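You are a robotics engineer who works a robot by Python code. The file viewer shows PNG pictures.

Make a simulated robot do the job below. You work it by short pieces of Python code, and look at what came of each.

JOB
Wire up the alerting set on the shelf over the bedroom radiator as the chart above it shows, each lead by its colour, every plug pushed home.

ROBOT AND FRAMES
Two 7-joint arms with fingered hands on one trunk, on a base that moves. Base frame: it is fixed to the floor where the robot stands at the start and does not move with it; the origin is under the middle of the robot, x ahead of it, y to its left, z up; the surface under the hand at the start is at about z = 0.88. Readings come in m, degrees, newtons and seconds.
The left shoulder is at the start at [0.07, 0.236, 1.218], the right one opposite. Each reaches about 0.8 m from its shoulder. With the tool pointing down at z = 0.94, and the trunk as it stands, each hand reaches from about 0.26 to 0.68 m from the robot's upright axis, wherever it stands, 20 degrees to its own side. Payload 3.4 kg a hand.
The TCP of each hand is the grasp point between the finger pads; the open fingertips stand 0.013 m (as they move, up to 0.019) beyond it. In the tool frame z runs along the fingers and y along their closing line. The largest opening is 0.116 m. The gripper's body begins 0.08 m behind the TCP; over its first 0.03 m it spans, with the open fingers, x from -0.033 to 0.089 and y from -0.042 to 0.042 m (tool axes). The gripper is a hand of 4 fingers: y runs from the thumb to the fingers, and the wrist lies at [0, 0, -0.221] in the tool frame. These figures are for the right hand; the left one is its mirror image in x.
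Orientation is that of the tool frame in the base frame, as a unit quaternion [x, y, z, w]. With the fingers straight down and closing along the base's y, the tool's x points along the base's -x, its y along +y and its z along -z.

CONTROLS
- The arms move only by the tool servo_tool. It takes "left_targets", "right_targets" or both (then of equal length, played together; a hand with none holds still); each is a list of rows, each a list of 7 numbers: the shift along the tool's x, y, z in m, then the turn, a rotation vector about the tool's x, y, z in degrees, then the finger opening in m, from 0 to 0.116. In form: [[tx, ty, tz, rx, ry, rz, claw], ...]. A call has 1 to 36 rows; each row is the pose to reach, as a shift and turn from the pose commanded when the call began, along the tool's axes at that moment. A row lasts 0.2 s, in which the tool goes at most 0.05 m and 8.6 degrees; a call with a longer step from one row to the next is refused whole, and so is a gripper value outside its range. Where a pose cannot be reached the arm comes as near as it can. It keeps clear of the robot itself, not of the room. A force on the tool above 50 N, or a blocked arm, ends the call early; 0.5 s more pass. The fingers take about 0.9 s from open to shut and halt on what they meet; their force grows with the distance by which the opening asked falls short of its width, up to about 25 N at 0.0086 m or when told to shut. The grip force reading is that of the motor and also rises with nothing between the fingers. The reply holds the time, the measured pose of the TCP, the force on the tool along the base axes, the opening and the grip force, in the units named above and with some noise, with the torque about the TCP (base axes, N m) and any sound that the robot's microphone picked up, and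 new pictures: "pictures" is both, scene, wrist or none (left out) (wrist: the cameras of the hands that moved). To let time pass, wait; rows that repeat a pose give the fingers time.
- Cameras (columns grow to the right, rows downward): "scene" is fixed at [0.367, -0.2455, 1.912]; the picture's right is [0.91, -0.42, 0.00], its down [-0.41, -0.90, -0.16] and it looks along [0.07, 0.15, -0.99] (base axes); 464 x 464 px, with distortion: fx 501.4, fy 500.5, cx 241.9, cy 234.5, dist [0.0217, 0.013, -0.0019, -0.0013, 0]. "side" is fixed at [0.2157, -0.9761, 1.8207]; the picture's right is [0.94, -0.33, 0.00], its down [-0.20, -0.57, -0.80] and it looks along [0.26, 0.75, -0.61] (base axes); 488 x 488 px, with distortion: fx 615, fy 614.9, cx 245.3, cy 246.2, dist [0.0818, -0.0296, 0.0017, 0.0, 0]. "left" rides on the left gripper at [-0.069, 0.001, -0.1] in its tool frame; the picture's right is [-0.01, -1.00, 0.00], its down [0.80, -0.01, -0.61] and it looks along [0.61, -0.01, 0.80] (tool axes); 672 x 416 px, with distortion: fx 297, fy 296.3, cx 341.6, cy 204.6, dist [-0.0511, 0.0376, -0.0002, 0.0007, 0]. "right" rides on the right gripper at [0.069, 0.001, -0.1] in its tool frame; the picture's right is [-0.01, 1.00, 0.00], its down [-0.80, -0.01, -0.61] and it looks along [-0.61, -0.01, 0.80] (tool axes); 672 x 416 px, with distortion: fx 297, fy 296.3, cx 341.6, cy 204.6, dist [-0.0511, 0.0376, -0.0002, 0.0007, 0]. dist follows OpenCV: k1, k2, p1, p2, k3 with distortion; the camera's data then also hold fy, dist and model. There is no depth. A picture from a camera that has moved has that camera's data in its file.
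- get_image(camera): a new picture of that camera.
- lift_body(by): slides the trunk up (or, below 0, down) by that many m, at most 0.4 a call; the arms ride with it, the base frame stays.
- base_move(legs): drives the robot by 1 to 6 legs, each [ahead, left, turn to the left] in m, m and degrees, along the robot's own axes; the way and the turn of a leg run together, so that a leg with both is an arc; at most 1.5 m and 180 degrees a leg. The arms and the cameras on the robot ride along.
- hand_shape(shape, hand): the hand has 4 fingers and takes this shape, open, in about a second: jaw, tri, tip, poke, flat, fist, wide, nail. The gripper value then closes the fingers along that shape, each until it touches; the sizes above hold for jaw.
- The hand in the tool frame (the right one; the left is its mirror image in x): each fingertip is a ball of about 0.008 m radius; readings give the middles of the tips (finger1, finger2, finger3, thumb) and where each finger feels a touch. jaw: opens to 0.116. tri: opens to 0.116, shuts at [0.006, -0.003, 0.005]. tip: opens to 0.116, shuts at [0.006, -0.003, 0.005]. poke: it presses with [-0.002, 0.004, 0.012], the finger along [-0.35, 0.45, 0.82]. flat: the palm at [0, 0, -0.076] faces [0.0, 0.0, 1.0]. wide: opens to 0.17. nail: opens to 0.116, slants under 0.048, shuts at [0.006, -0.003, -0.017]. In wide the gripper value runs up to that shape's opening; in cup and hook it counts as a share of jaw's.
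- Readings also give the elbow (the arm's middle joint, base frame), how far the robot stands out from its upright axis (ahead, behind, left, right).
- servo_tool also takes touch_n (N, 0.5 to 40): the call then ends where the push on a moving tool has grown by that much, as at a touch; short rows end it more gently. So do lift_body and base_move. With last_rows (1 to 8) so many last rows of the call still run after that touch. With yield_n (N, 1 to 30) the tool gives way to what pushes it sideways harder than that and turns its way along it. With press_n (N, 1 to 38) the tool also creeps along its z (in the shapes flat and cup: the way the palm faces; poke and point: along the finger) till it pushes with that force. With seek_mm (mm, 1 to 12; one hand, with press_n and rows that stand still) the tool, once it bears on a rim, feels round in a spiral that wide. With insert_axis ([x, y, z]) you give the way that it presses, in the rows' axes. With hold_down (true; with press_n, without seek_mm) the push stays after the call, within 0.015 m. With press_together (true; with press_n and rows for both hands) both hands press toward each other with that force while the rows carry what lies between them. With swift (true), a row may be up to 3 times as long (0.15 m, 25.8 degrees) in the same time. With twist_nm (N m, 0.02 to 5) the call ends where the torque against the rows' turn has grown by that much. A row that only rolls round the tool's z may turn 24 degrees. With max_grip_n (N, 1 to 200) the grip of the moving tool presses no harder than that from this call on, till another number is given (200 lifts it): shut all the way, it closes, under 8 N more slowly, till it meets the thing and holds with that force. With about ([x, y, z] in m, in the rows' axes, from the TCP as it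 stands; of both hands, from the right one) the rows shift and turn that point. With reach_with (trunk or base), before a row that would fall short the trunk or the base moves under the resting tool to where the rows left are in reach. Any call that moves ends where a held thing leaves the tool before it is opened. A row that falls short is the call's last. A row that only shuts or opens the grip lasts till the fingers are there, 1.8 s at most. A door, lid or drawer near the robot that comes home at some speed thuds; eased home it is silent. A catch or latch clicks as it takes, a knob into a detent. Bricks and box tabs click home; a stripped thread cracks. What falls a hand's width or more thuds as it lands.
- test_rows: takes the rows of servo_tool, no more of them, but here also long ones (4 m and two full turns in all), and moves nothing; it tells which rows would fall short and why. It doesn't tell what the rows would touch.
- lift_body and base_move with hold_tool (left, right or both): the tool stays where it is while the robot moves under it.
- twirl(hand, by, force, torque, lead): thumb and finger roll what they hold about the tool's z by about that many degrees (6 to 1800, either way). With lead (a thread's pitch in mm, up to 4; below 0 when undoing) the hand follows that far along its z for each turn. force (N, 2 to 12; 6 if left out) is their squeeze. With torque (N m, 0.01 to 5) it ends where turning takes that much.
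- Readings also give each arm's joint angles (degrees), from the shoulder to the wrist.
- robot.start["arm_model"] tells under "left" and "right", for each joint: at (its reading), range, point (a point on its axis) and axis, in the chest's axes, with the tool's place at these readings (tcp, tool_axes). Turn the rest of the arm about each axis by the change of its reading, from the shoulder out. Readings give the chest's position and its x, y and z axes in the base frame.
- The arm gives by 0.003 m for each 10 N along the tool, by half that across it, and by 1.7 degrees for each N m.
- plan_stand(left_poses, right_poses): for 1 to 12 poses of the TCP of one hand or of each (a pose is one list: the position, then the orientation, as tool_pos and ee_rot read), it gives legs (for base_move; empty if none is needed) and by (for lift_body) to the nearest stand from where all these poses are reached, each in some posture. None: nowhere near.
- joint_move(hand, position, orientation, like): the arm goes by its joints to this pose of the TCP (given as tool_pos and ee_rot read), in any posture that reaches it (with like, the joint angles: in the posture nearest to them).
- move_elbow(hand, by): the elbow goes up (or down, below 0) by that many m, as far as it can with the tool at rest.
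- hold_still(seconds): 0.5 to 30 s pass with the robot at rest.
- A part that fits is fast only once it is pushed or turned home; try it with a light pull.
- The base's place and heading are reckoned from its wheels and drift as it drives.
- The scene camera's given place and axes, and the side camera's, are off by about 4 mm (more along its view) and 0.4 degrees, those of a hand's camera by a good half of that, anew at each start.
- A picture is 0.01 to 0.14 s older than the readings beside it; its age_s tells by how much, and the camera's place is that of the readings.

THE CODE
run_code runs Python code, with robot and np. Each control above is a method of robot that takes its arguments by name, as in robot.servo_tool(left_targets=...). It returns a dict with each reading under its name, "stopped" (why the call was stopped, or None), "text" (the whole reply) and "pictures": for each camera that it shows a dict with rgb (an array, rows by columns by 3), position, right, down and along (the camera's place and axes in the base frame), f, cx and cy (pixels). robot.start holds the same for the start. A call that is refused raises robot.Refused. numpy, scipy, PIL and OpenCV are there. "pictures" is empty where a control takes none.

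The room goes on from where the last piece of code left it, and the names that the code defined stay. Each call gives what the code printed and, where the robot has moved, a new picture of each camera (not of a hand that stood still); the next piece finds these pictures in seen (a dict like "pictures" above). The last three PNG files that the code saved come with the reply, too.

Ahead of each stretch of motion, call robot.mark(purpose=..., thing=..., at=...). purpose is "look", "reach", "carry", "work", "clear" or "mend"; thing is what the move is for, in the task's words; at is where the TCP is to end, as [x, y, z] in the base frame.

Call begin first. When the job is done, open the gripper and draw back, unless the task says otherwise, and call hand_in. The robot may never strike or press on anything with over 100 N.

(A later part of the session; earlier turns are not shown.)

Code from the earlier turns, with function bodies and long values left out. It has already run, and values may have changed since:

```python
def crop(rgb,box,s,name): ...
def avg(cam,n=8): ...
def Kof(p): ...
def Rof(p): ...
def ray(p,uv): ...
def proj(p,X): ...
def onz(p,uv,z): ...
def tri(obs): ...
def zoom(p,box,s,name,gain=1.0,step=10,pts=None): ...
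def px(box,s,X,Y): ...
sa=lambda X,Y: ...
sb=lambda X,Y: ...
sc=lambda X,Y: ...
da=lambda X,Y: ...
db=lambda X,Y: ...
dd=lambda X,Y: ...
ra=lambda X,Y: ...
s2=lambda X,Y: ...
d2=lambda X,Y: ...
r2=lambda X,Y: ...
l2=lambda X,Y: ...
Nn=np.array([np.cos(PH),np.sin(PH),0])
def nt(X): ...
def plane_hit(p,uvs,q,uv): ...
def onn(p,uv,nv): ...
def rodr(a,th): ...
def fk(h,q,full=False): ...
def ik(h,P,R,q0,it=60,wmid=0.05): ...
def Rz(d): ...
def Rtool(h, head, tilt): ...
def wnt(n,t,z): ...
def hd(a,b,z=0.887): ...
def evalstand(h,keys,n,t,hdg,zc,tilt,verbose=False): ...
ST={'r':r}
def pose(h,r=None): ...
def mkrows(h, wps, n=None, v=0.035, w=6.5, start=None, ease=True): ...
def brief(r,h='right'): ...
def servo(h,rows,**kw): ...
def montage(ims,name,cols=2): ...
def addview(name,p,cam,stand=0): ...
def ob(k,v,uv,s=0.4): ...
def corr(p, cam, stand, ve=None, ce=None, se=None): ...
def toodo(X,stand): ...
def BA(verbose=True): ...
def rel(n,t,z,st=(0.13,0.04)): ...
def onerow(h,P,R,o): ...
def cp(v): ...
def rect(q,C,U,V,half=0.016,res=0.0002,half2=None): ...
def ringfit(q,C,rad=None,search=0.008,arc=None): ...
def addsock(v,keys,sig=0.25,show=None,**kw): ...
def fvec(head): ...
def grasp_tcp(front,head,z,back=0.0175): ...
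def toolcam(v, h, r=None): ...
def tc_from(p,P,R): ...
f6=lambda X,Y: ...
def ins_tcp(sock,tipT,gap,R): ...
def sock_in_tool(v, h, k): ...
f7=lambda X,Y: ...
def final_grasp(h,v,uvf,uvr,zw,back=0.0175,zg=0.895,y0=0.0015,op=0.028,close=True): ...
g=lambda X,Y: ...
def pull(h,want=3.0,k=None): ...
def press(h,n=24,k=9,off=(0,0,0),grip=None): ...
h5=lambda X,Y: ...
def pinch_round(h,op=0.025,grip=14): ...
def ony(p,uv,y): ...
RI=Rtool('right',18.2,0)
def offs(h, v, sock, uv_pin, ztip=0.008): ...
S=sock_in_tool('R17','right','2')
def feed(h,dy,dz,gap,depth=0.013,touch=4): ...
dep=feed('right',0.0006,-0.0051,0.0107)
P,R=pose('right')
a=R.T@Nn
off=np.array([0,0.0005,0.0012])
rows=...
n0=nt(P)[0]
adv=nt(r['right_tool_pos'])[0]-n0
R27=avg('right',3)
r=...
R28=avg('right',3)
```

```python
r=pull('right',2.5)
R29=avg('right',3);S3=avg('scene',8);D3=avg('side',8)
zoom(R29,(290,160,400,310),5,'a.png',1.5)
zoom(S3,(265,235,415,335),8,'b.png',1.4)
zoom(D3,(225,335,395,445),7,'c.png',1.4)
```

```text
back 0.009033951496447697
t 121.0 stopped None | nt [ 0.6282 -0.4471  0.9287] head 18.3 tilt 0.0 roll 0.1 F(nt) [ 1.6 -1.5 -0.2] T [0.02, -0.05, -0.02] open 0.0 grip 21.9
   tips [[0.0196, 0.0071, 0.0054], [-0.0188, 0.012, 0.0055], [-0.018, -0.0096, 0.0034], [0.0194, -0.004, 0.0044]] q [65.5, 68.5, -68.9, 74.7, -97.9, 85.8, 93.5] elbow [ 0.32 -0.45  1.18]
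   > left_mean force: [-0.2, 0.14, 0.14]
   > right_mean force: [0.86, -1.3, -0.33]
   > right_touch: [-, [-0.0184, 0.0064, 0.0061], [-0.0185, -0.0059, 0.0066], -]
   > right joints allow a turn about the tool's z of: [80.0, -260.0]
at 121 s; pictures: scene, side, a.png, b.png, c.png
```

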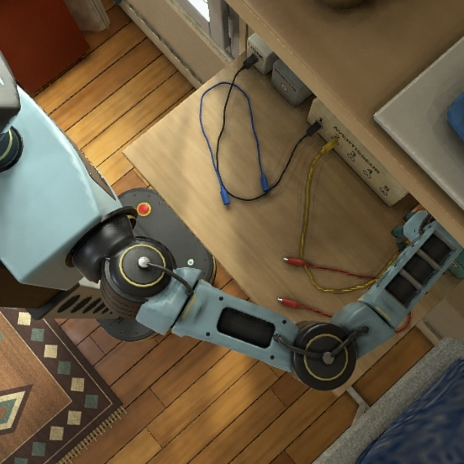

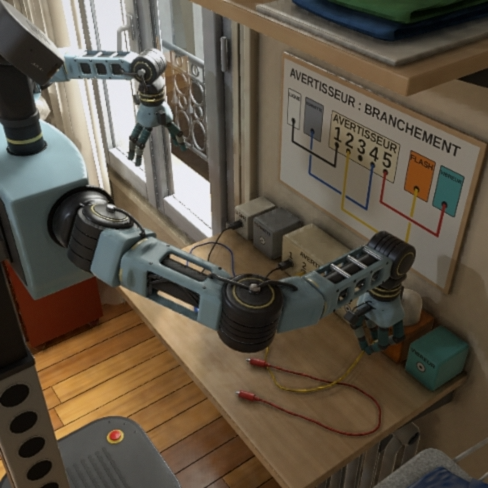

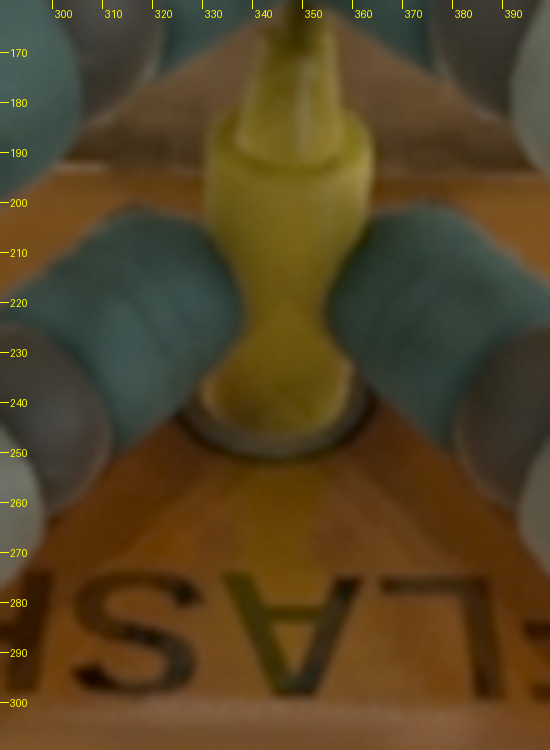

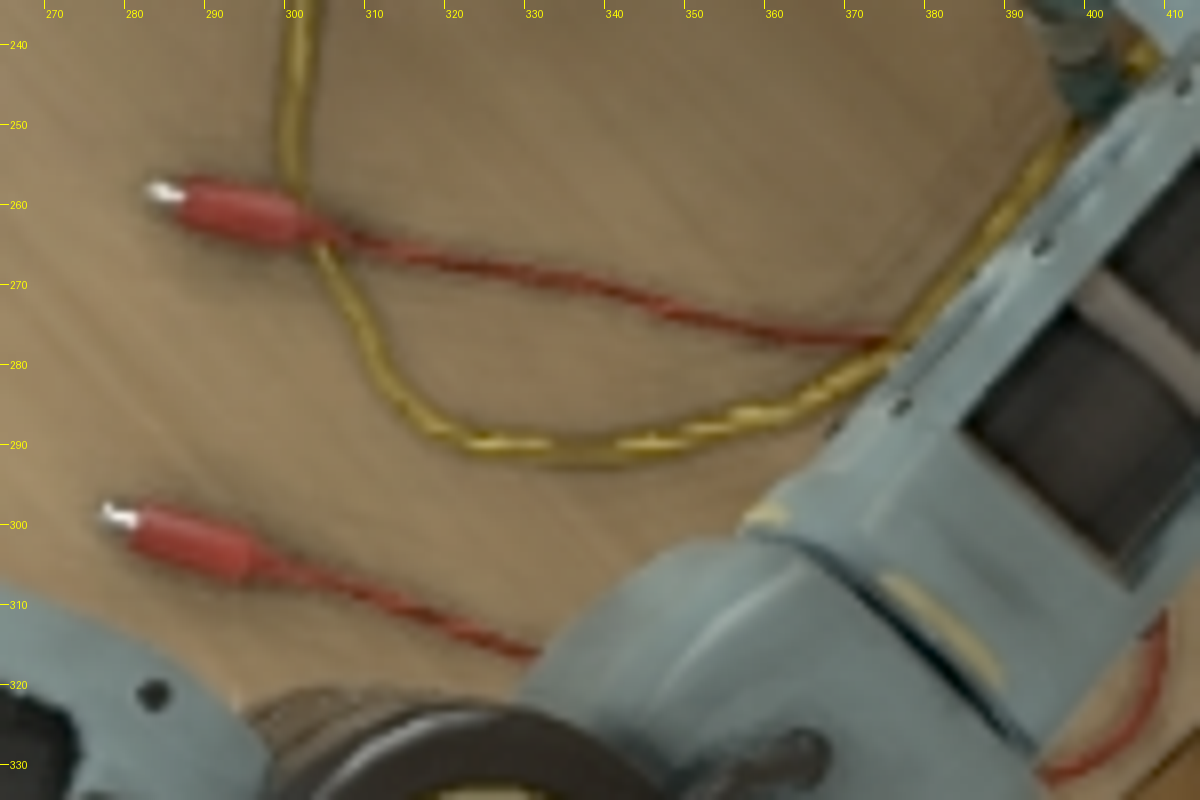

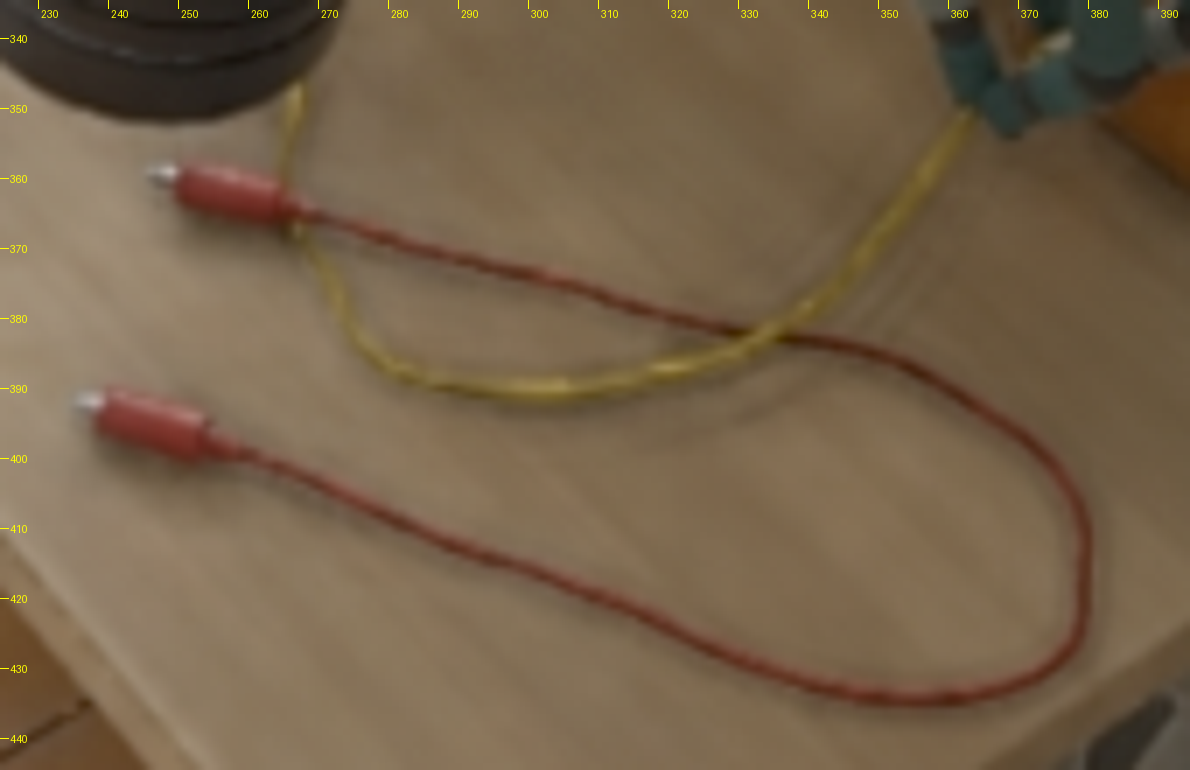

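```python
qS=corr(S3,'scene',0);qD=corr(D3,'side',0)
s3=lambda X,Y:px((265,235),8,X,Y);d3=lambda X,Y:px((225,335),7,X,Y)
F1,e=tri([(qS,s3(183,198)),(qD,d3(178,182))]);B1,e2=tri([(qS,s3(298,222)),(qD,d3(281,203))]);print(nt(F1),nt(B1),e,e2)
F1=onz(qS,s3(183,198),0.888);B1=onz(qS,s3(298,222),0.888);hr=np.degrees(np.arctan2(*(F1-B1)[[1,0]]));print(nt(F1),hr,np.linalg.norm(F1-B1))
F2=onz(qS,s3(137,523),0.888);B2=onz(qS,s3(248,558),0.888);hr2=np.degrees(np.arctan2(*(F2-B2)[[1,0]]));print(nt(F2),hr2)
P,R=pose('right')
robot.mark(purpose="clear",thing="yellow lead's plug in the FLASH socket",at=[float(a) for a in P-0.014*Nn+[0,0,0.028]])
r=servo('right',[[0,0,0,0,0,0,0.026]])
G=grasp_tcp(F1,hr,0.895,back=0.016)
robot.mark(purpose="reach",thing="red lead's plug",at=[float(a) for a in G])
P,R=pose('right')
rows=mkrows('right',[(P-0.016*Nn+[0,0,0.028],Rtool('right',20,0),0.026),((P+G)/2-0.015*Nn+[0,0,0.048],Rtool('right',80,0),0.026),(G+[0,0,0.024],Rtool('right',hr,0),0.026)],v=0.035,w=7)
print(len(rows),robot.test_rows(right_targets=rows)['text'])
r=servo('right',rows)
R30=avg('right',6);addview('R30',R30,'right',1)
zoom(R30,(250,90,450,290),5,'a.png',1.5,10)
```

```text
[ 0.4255 -0.3107  0.8872] [ 0.4435 -0.335   0.8885] [array([-0.2,  0. ]), array([ 0.2, -0. ])] [array([-0.,  0.]), array([ 0., -0.])]
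[ 0.4257 -0.3109  0.888 ] 143.3329138516373 0.030091904237662104
[ 0.361  -0.3645  0.888 ] 137.78787598605268
t 122.2 stopped None | nt [ 0.6276 -0.4452  0.929 ] head 18.4 tilt -0.2 roll 0.0 F(nt) [ 0.8  0.2 -0.4] T [-0.02, 0.0, 0.04] open 0.029 grip 0.0
   tips [[0.0193, 0.022, 0.0039], [-0.0186, 0.0218, 0.0038], [-0.0188, -0.023, 0.0043], [0.018, -0.0222, 0.0039]] q [65.5, 68.4, -69.0, 74.8, -97.9, 85.8, 93.5] elbow [ 0.32 -0.45  1.18]
   > left_mean force: [-0.13, 0.07, 0.17]
   > right_mean force: [1.1, -0.27, -0.12]
   > right joints allow a turn about the tool's z of: [80.0, -260.0]
23 every row is in reach
right fingertips at the last pose, as now bent (base frame): [[0.527, -0.223, 0.915], [0.496, -0.2, 0.915], [0.523, -0.165, 0.915], [0.552, -0.187, 0.915]]
t 127.1 stopped None | nt [ 0.4476 -0.3365  0.9185] head 143.2 tilt -0.0 roll 0.0 F(nt) [ 0.7 -0.6 -0.1] T [0.01, 0.0, -0.03] open 0.0289 grip 0.1
   tips [[0.0193, 0.022, 0.0039], [-0.0186, 0.0218, 0.0038], [-0.0186, -0.0206, 0.0037], [0.018, -0.0222, 0.0039]] q [52.6, 100.1, -72.2, 131.7, -98.5, 71.7, -2.1] elbow [ 0.19 -0.47  1.24]
   > right joints allow a turn about the tool's z of: [170.0, -170.0]
at 127 s; pictures: scene, right, side, a.png
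```

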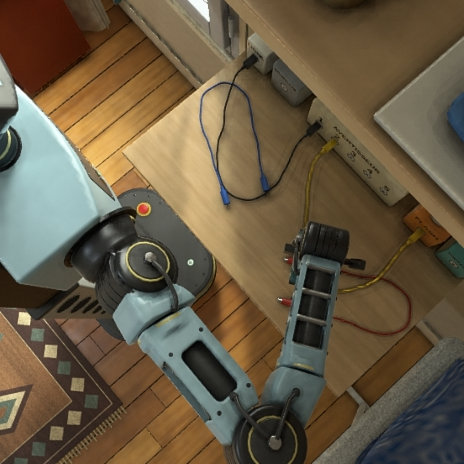

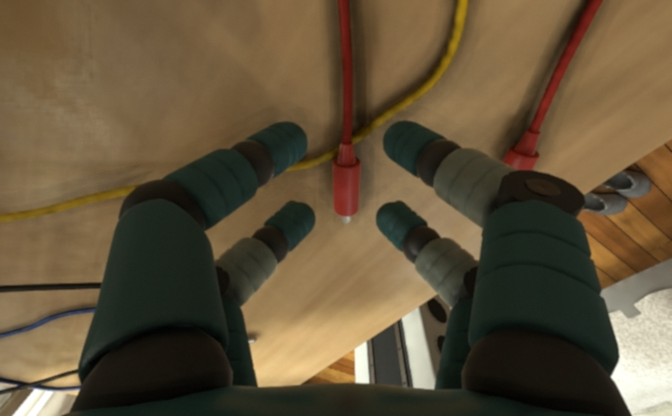

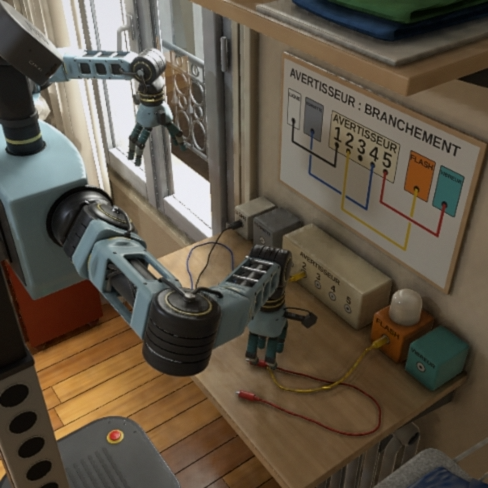

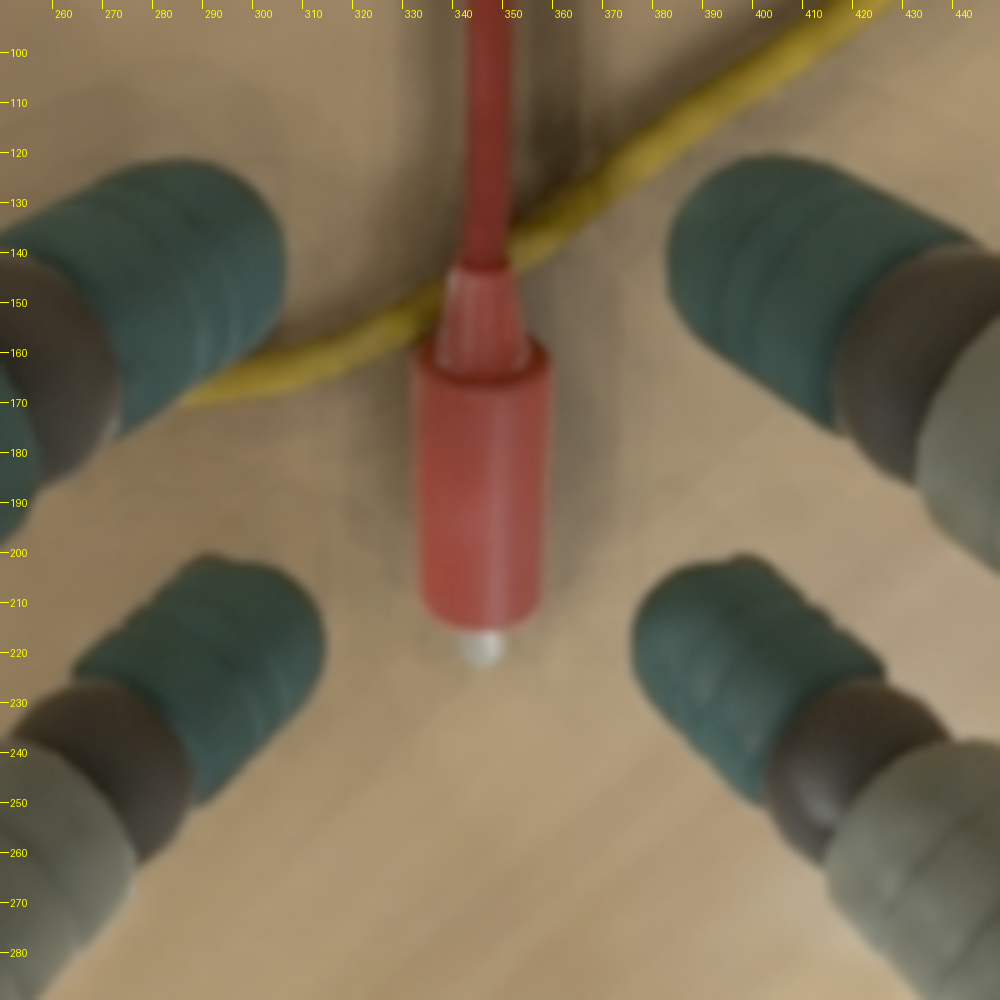

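```python
rows=final_grasp('right','R30',(345.5,209),(345.8,160.7),0.8875,zg=0.895,op=0.023,close=False,back=0.017)[:-1]
qt=toolcam('R30','right');P,R=pose('right')
for uv in [(290,167.5),(305,165),(320,158.5),(335,150.5),(355,139),(370,128),(385,116),(400,104.5),(420,91)]:
    print((onz(qt,uv,P[2]-0.8825)-np.array([rows[-1][0],rows[-1][1],0]))[:2].round(4))
print('pin',onz(qt,(345.5,219),P[2]-0.8875),'dia',np.linalg.norm(onz(qt,(332.2,185),P[2]-0.8875)-onz(qt,(358.8,185),P[2]-0.8875)))
```

```text
front [-0.0343  0.0018  0.031 ] rear [-0.0043  0.0018  0.031 ] len 0.030036836868874078 yaw 0.010891100912149383 shift [0.0017 0.0003] 0.023499999999999965
[-0.0126 -0.0272]
[-0.0112 -0.0193]
[-0.0074 -0.0115]
[-0.003  -0.0038]
[0.0032 0.0059]
[0.0088 0.0129]
[0.0147 0.0195]
[0.02   0.0258]
[0.026  0.0339]
pin [-0.0415  0.0019  0.031 ] dia 0.013740964504367455
at 127 s; pictures: none, as the robot has not moved
```

```python
x0,y0_=rows[-1][0],rows[-1][1];dz=rows[-1][2];Q=Rz(-6)
Tn=np.array([x0-0.019,y0_,0])-Q@np.array([-0.019,0,0])
rows=[[float(Tn[0]*a),float(Tn[1]*a),float(dz*b),0,0,-6*a,0.021] for a,b in [(0.6,0.2),(1,0.5),(1,0.8),(1,0.95),(1,1)]]
r=servo('right',rows)
R31=avg('right',2)
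zoom(R31,(250,90,450,290),4,'a.png',1.5,10)
```

```text
t 128.4 stopped None | nt [ 0.4494 -0.3369  0.8955] head 148.9 tilt 0.1 roll 0.1 F(nt) [-0.3  0.5  0.3] T [0.0, 0.01, -0.01] open 0.022 grip 0.0
   tips [[0.019, 0.0197, 0.0045], [-0.0194, 0.0177, 0.0042], [-0.019, -0.0175, 0.0046], [0.018, -0.0175, 0.0038]] q [50.1, 97.7, -73.9, 129.7, -101.6, 69.0, -7.1] elbow [ 0.2  -0.47  1.23]
   > right joints allow a turn about the tool's z of: [180.0, -160.0]
at 128 s; pictures: scene, right, side, a.png
```

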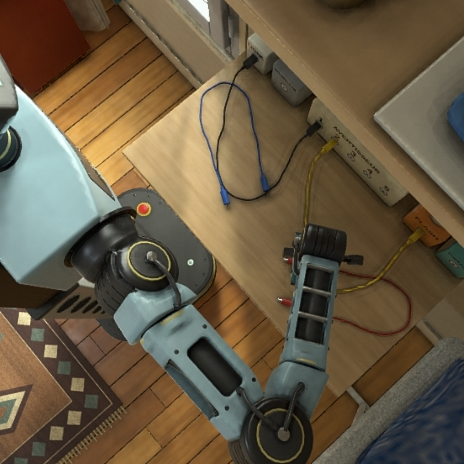

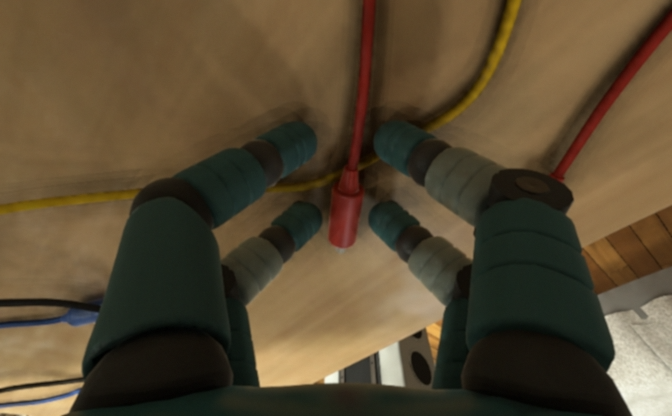

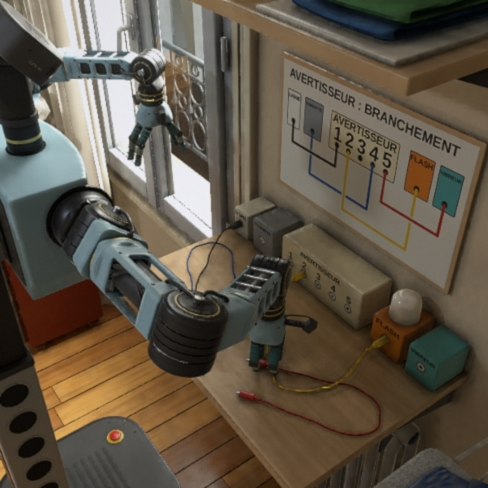

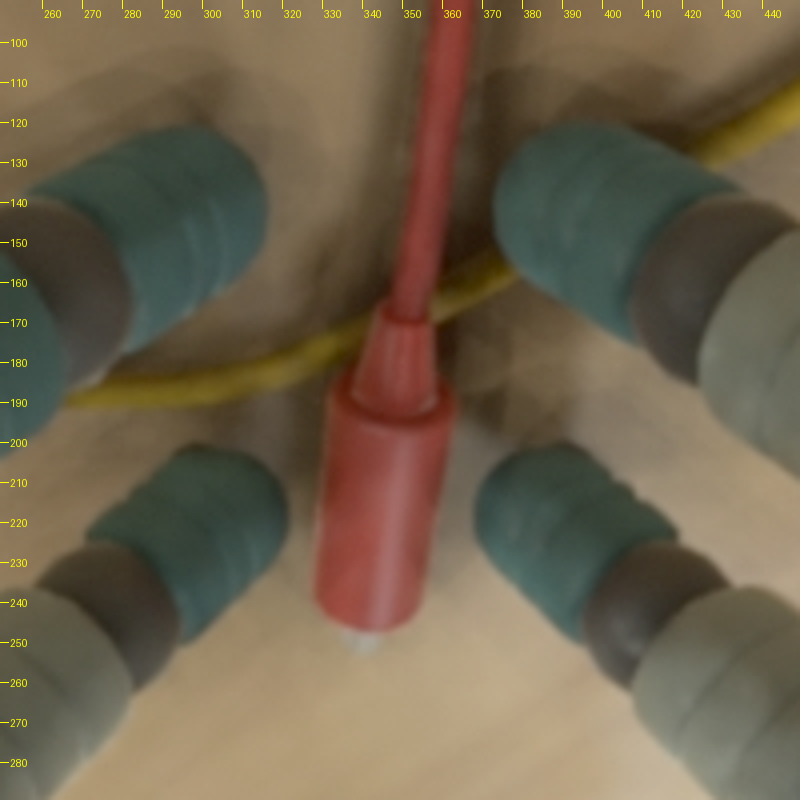

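```python
b=[0.0025,0.001,0,0,0,3]
r=servo('right',[b+[0.021]]*3+[b+[0.0]]*4,press_n=7,max_grip_n=14)
R32=avg('right',4);addview('R32',R32,'right',1)
zoom(R32,(270,110,420,290),5.5,'a.png',1.5)
```

```text
t 130.6 stopped None | nt [ 0.45   -0.3387  0.895 ] head 146.4 tilt -0.4 roll 0.1 F(nt) [ 0.8 -0.4  8.4] T [-0.08, -0.12, -0.01] open 0.0002 grip 13.2
   tips [[0.0192, 0.0088, 0.0058], [-0.0188, 0.0136, 0.004], [-0.0182, -0.013, 0.0045], [0.0181, -0.0071, 0.0062]] q [50.0, 97.7, -73.9, 129.3, -101.9, 68.7, -4.9] elbow [ 0.2  -0.47  1.23]
   > left_mean force: [0.0, 0.14, -0.04]
   > right_mean force: [-0.44, -0.05, 7.15]
   > right_touch: [[0.0177, 0.0091, 0.0148], [-0.0182, 0.0075, 0.0061], [-0.0189, -0.0062, 0.0064], [0.018, -0.0075, 0.0149]]
   > right joints allow a turn about the tool's z of: [170.0, -160.0]
at 131 s; pictures: scene, right, side, a.png
```

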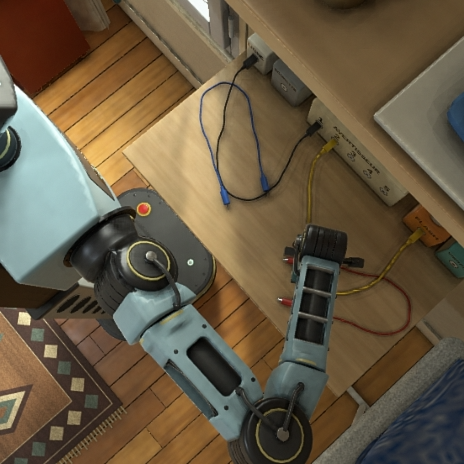

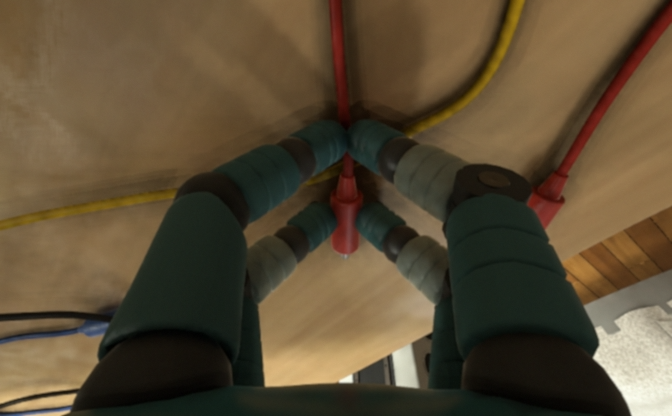

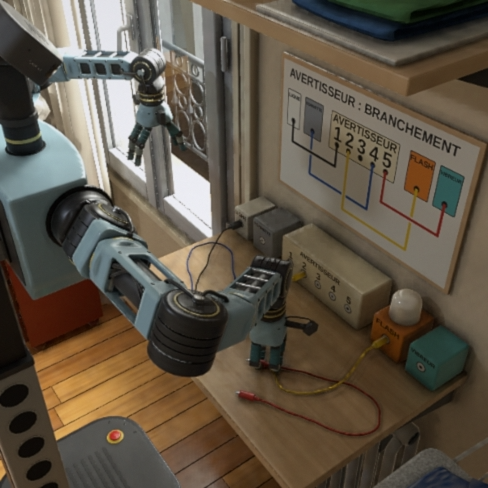

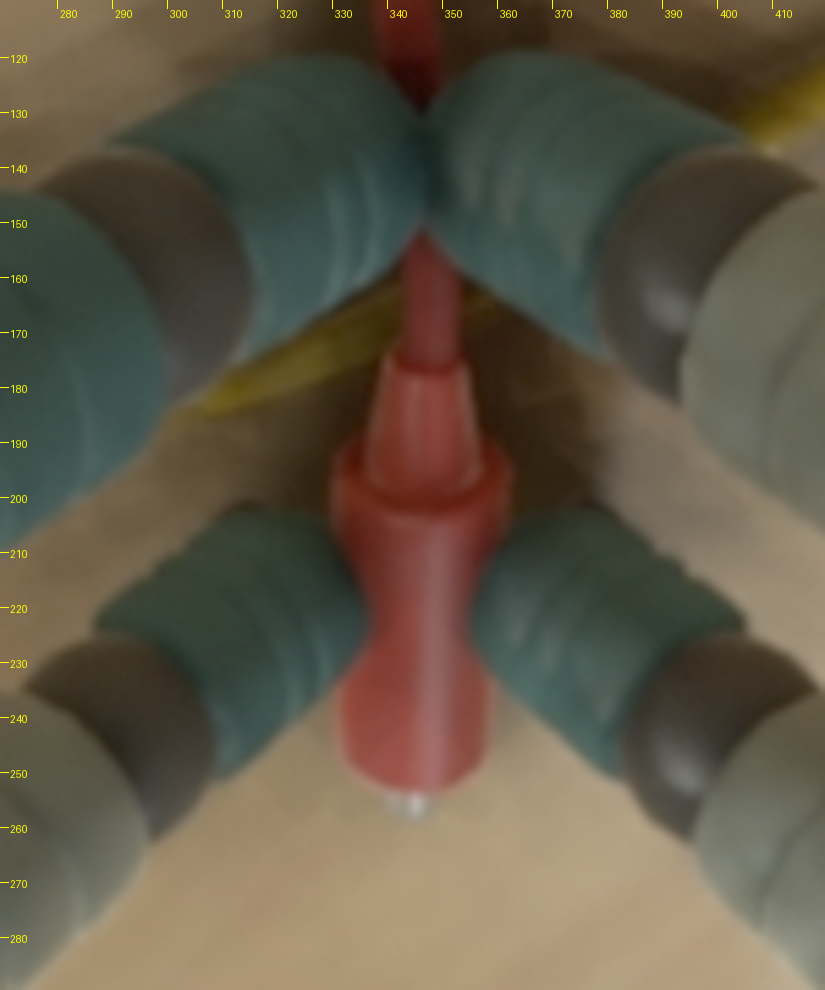

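```python
def held(h):
    t=np.array(ST['r'][h+'_fingertips']);return t[1,1]-t[2,1]>0.019
RI=Rtool('right',17.8,0);T=ins_tcp('5',[-0.0455,0.0010,0.0085],0.011,RI)
robot.mark(purpose="carry",thing="red lead's plug to socket 5",at=[float(a) for a in T])
r=servo('right',[[0,0,-z,0,0,0,0.0] for z in [0.004,0.012,0.022]])
R33=avg('right',2)
if held('right'):
    rows=mkrows('right',[(wnt(0.475,-0.338,0.934),Rtool('right',122,0),0.0),(wnt(0.555,-0.342,0.934),Rtool('right',45,0),0.0),(T,RI,0.0)],v=0.024,w=7)
    r=servo('right',rows)
R34=avg('right',6);addview('R34',R34,'right',1)
montage([zoom(R33,(290,160,400,310),6,None,1.5),zoom(R34,(290,160,400,310),6,None,1.5)],'a.png')
```

```text
t 132.4 stopped None | nt [ 0.4486 -0.3389  0.9142] head 145.9 tilt -0.2 roll 0.2 F(nt) [ 0.4 -0.4  0.5] T [0.03, -0.04, 0.0] open 0.0002 grip 13.5
   tips [[0.0189, 0.0083, 0.0048], [-0.0192, 0.012, 0.004], [-0.0186, -0.0113, 0.0037], [0.0181, -0.0071, 0.0062]] q [51.3, 99.5, -71.8, 130.9, -99.1, 71.0, -5.2] elbow [ 0.19 -0.47  1.24]
   > right_touch: [-, [-0.0182, 0.007, 0.0058], [-0.019, -0.006, 0.005], -]
   > right joints allow a turn about the tool's z of: [170.0, -160.0]
t 137.5 stopped None | nt [ 0.607  -0.338   0.9289] head 18.2 tilt 0.0 roll 0.0 F(nt) [ 0.1 -0.2 -0.6] T [-0.03, 0.03, -0.02] open 0.0002 grip 14.2
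   tips [[0.0189, 0.0083, 0.0048], [-0.0192, 0.012, 0.004], [-0.0186, -0.0113, 0.0037], [0.0175, -0.0075, 0.0053]] q [59.5, 68.1, -64.6, 95.9, -101.2, 87.9, 114.3] elbow [ 0.31 -0.44  1.17]
   > right_touch: [-, [-0.0175, 0.007, 0.0057], [-0.0189, -0.0065, 0.0063], -]
   > right joints allow a turn about the tool's z of: [60.0, -280.0]
at 138 s; pictures: scene, right, side, a.png
```

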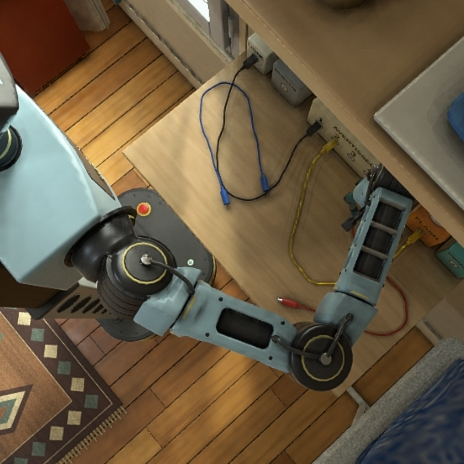

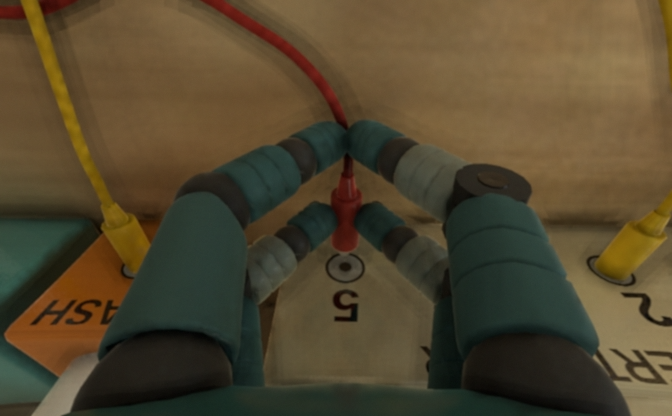

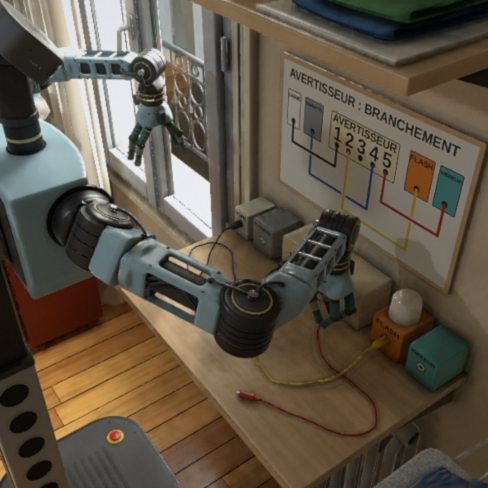

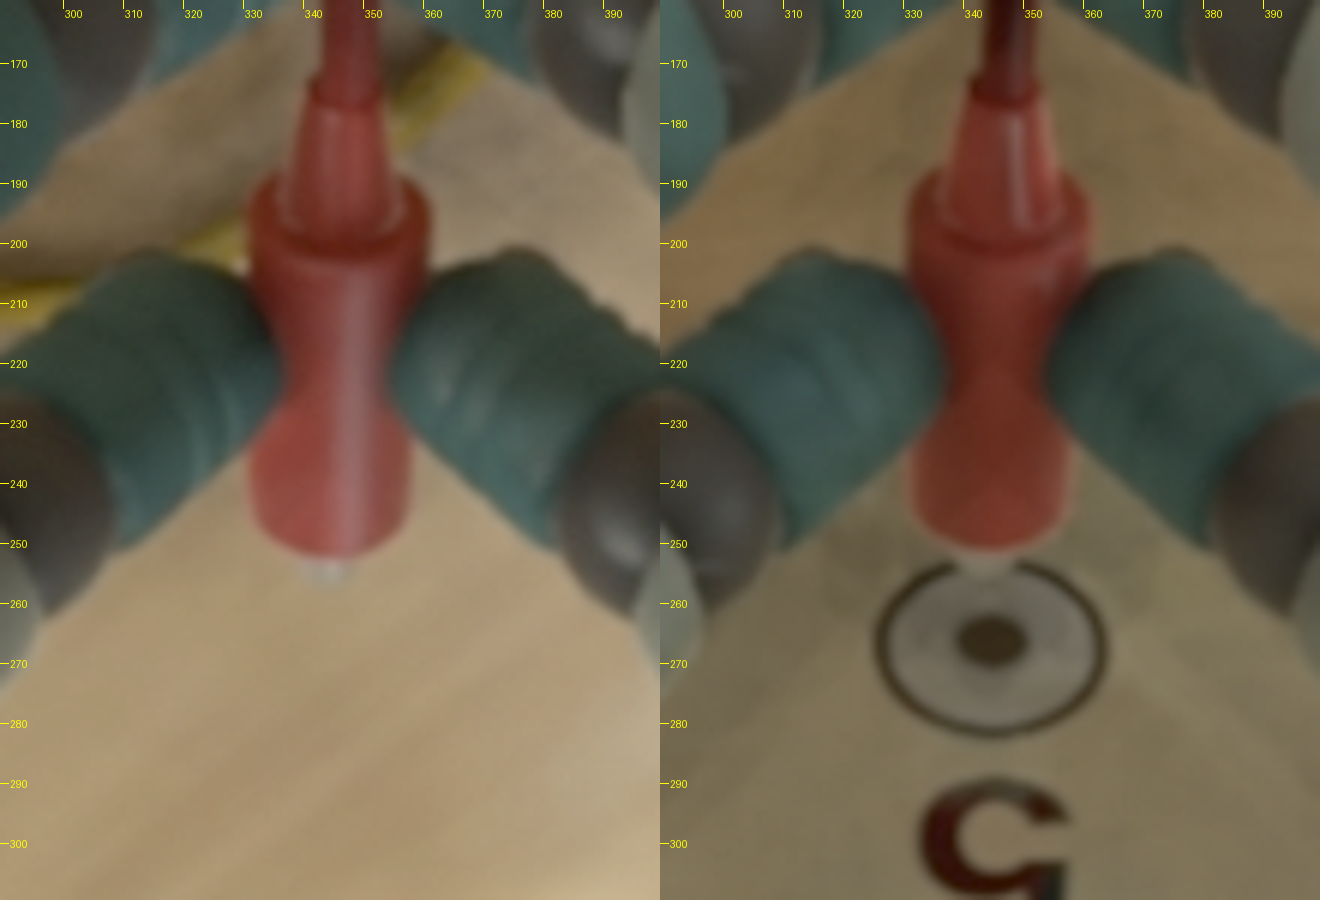

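```python
gap,l=offs('right','R34','5',(343.8,251.5),0.0097)
robot.mark(purpose="work",thing="red lead's plug into socket 5",at=[float(a) for a in ins_tcp('5',[-0.0362,0.001,0.009],0,RI)])
dep=feed('right',0.0007,-0.0019,0.009,depth=0.009)
R27=avg('right',3)
if dep>0.003: r=press('right',20,9,(0,0,0.0003),grip=22)
R28=avg('right',3)
montage([zoom(R27,(290,160,400,310),6,None,1.5),zoom(R28,(290,160,400,310),6,None,1.5)],'a.png')
```

```text
R34 5 [344.73 266.63] [-1.72  1.54  9.76] -0.285
socket [-0.0558  0.0014  0.0085] pin [-0.0455  0.0009  0.0097] gap 0.0103 off [-0.      0.0008 -0.0012]
t 139.3 stopped stopped in row 6 (right hand): the force on the tool changed by as much as was asked; the commanded pose now lies on the row's line, as far along as the tool got | nt [ 0.6188 -0.3371  0.9317] head 17.9 tilt 0.4 roll 0.1 F(nt) [ 0.1 -0.3  2.3] T [0.02, -0.13, -0.04] open 0.0002 grip 4.8
   tips [[0.0193, 0.0084, 0.0062], [-0.0197, 0.0057, 0.0019], [-0.0187, -0.0057, 0.001], [0.0183, -0.0049, 0.0045]] q [60.6, 65.8, -64.3, 93.2, -101.8, 88.8, 113.7] elbow [ 0.33 -0.44  1.16]
   > right joints allow a turn about the tool's z of: [60.0, -280.0]
   > stopped in row 6 (right hand): the force on the tool changed by as much as was asked; the commanded pose now lies on the row's line, as far along as the tool got
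depth 0.0027
at 140 s; pictures: scene, right, side, a.png
```

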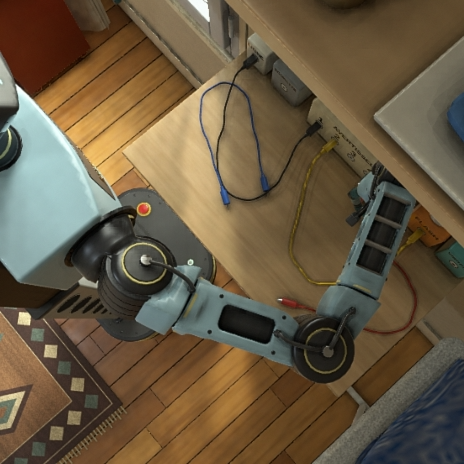

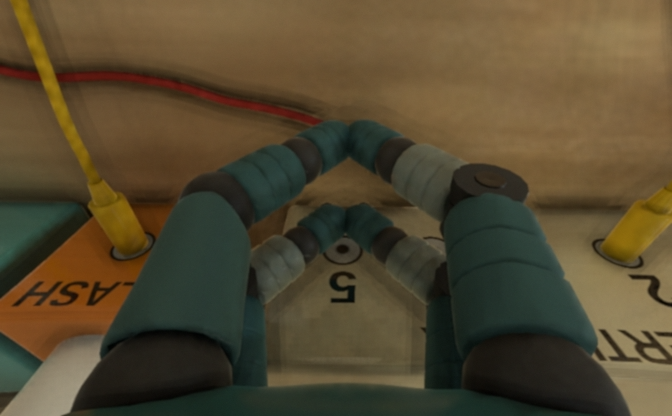

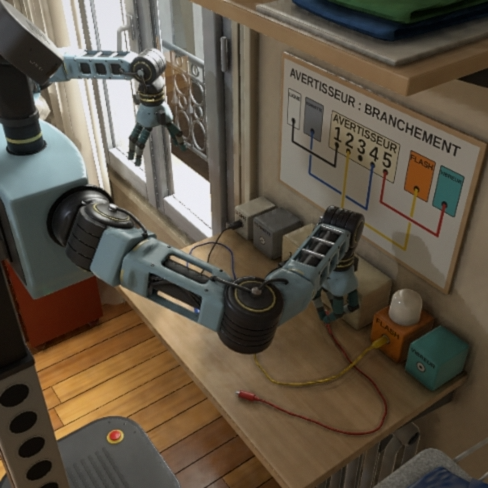

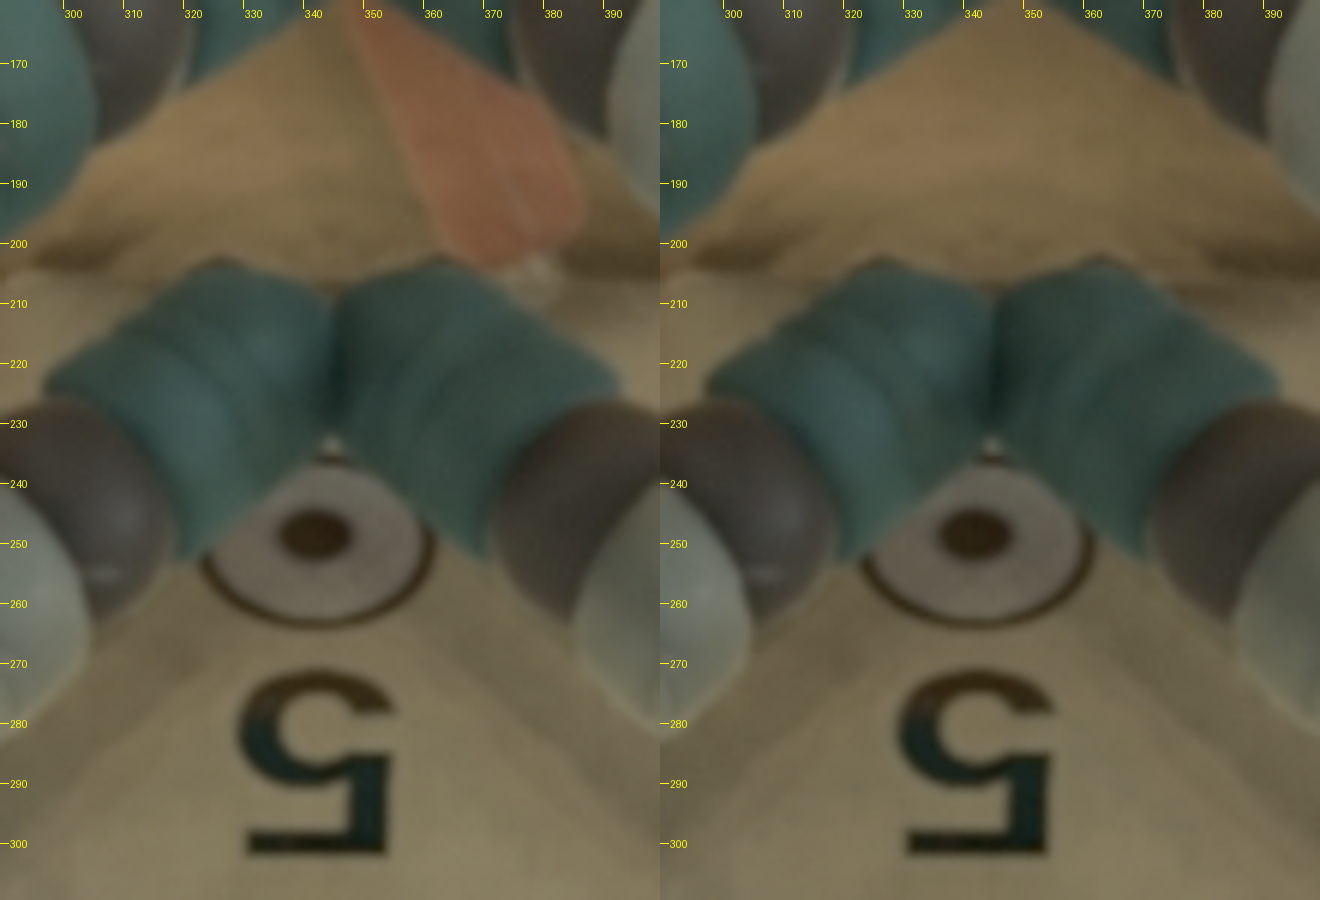

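```python
P,R=pose('right');G=wnt(0.575,-0.345,0.965)
robot.mark(purpose="mend",thing="red lead's plug",at=[float(a) for a in G])
rows=mkrows('right',[(P-0.015*Nn+[0,0,0.015],Rtool('right',20,0),0.02),(G,Rtool('right',40,0),0.05)],v=0.025)
r=servo('right',rows)
R35=avg('right',6);addview('R35',R35,'right',1);D4=avg('side',6)
zoom(R35,(190,40,490,300),4,'a.png',1.5,20)
zoom(D4,(270,280,400,410),7,'b.png',1.4)
```

```text
t 141.6 stopped None | nt [ 0.5754 -0.3446  0.9662] head 39.9 tilt -0.1 roll 0.1 F(nt) [-0.1  0.1  0.1] T [0.0, -0.05, 0.0] open 0.049 grip 0.1
   tips [[0.0191, 0.0323, 0.0045], [-0.0195, 0.031, 0.0057], [-0.0185, -0.0316, 0.005], [0.0183, -0.0327, 0.0054]] q [60.3, 75.9, -62.2, 104.8, -96.9, 90.5, 94.1] elbow [ 0.29 -0.46  1.19]
   > right joints allow a turn about the tool's z of: [70.0, -260.0]
at 142 s; pictures: scene, right, side, a.png, b.png
```

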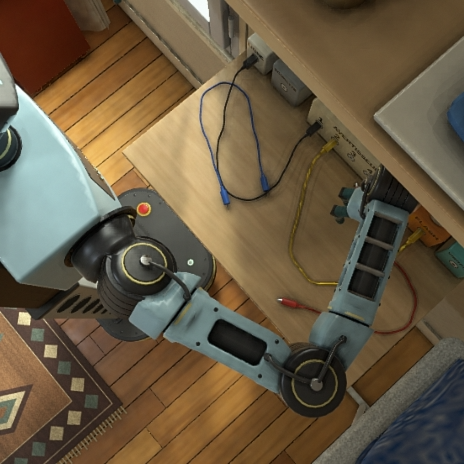

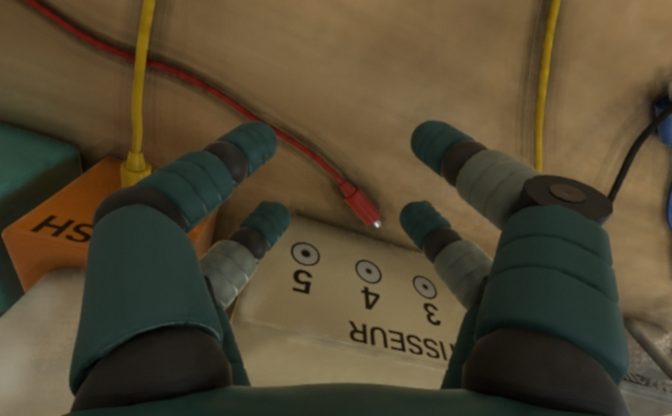

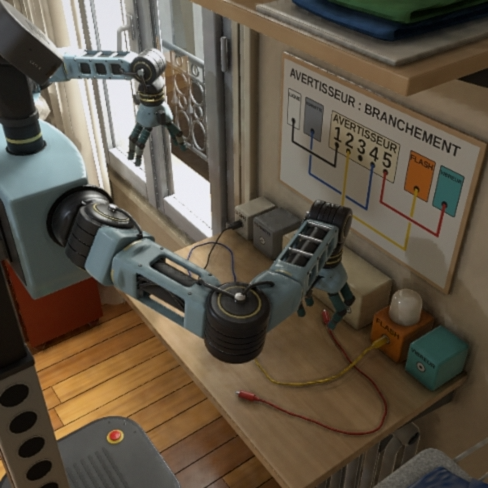

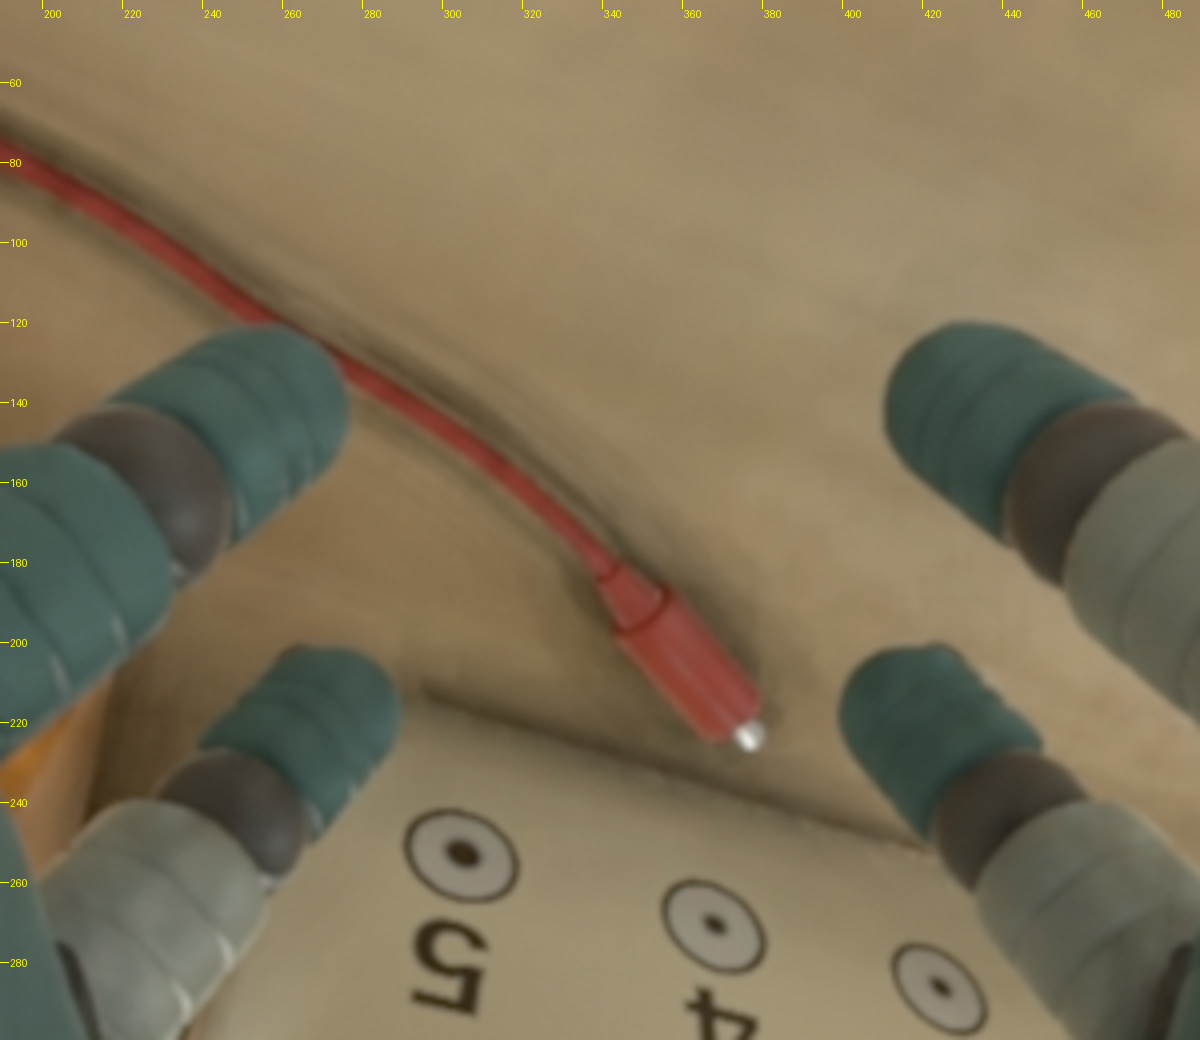

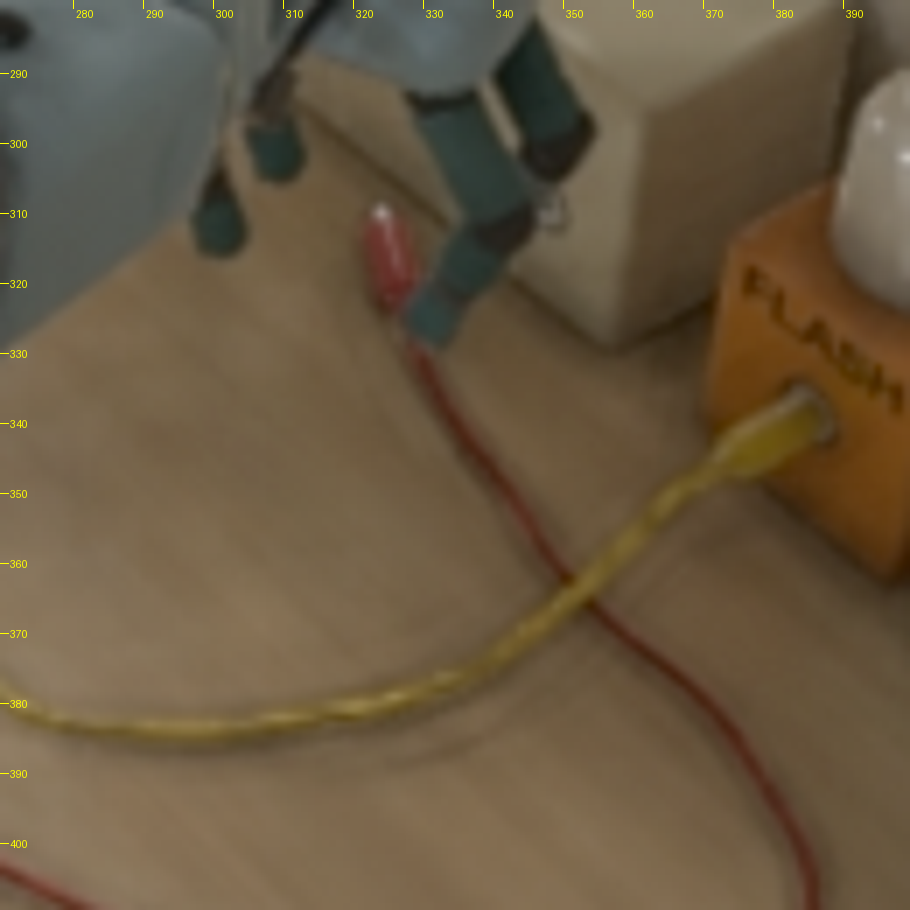

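```python
addsock('R35',['3','4','5'],search=0.004)
q=corr(R35,'right',0);h4=lambda X,Y:px((190,40),4,X,Y)
F=onz(q,h4(735,720),0.887);B=onz(q,h4(642,609),0.887);hr=np.degrees(np.arctan2(*(F-B)[[1,0]]));print(nt(F),nt(B),hr-16.8,np.linalg.norm(F-B))
for XY in [(608,573),(500,468),(400,400),(250,312),(0,145)]: print(nt(onz(q,h4(*XY),0.883)))
```

```text
R35 3 [424.25 286.56] [-0.48 -0.49  9.8 ] -0.18
R35 4 [368.05 270.94] [-0.54 -0.07  9.79] -0.214
R35 5 [305.08 253.33] [-0.74 -0.2   9.68] -0.231
[ 0.6407 -0.2912  0.887 ] [ 0.6237 -0.3184  0.887 ] 57.9178927820181 0.03202123948335448
[ 0.6213 -0.326   0.883 ]
[ 0.6088 -0.3511  0.883 ]
[ 0.6034 -0.3704  0.883 ]
[ 0.598  -0.3964  0.883 ]
[ 0.5872 -0.4355  0.883 ]
at 142 s; pictures: none, as the robot has not moved
```

```python
robot.mark(purpose="mend",thing="red lead's plug",at=[float(a) for a in wnt(0.624,-0.325,0.915)])
r=robot.hand_shape(shape='nail',hand='right');ST['r']=r;ST['right_open']=0.116;brief(r)
rows=mkrows('right',[(wnt(0.60,-0.332,0.945),Rtool('right',22,1),0.024),(wnt(0.618,-0.325,0.918),Rtool('right',16.8,2),0.024)],v=0.012,w=5)
r=servo('right',rows)
R36=avg('right',6);addview('R36',R36,'right',1);D5=avg('side',6)
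zoom(R36,(140,60,540,360),3.2,'a.png',1.5,20)
zoom(D5,(280,250,400,370),8,'b.png',1.5)
```

```text
t 142.5 stopped None | nt [ 0.5753 -0.3446  0.9661] head 39.9 tilt -0.1 roll 0.1 F(nt) [-0.5  0.7 -0.2] T [-0.01, 0.01, 0.03] open 0.1152 grip 0.0
   tips [[0.0188, 0.0648, 0.0055], [-0.0185, 0.0651, 0.0057], [-0.0188, -0.0657, 0.0051], [0.0183, -0.0651, 0.0048]] q [60.3, 75.9, -62.2, 104.8, -96.9, 90.5, 94.1] elbow [ 0.29 -0.46  1.19]
t 144.9 stopped None | nt [ 0.6158 -0.3241  0.9161] head 17.0 tilt 1.4 roll 0.1 F(nt) [-0.1 -0.7  0.2] T [0.03, -0.01, 0.02] open 0.0234 grip 0.1
   tips [[0.019, 0.0199, -0.0173], [-0.0191, 0.0196, -0.0172], [-0.0191, -0.0199, -0.0171], [0.0177, -0.0205, -0.0168]] q [57.7, 65.7, -63.9, 95.3, -103.8, 85.9, 117.0] elbow [ 0.32 -0.44  1.16]
   > right joints allow a turn about the tool's z of: [50.0, -290.0]
at 145 s; pictures: scene, right, side, a.png, b.png
```

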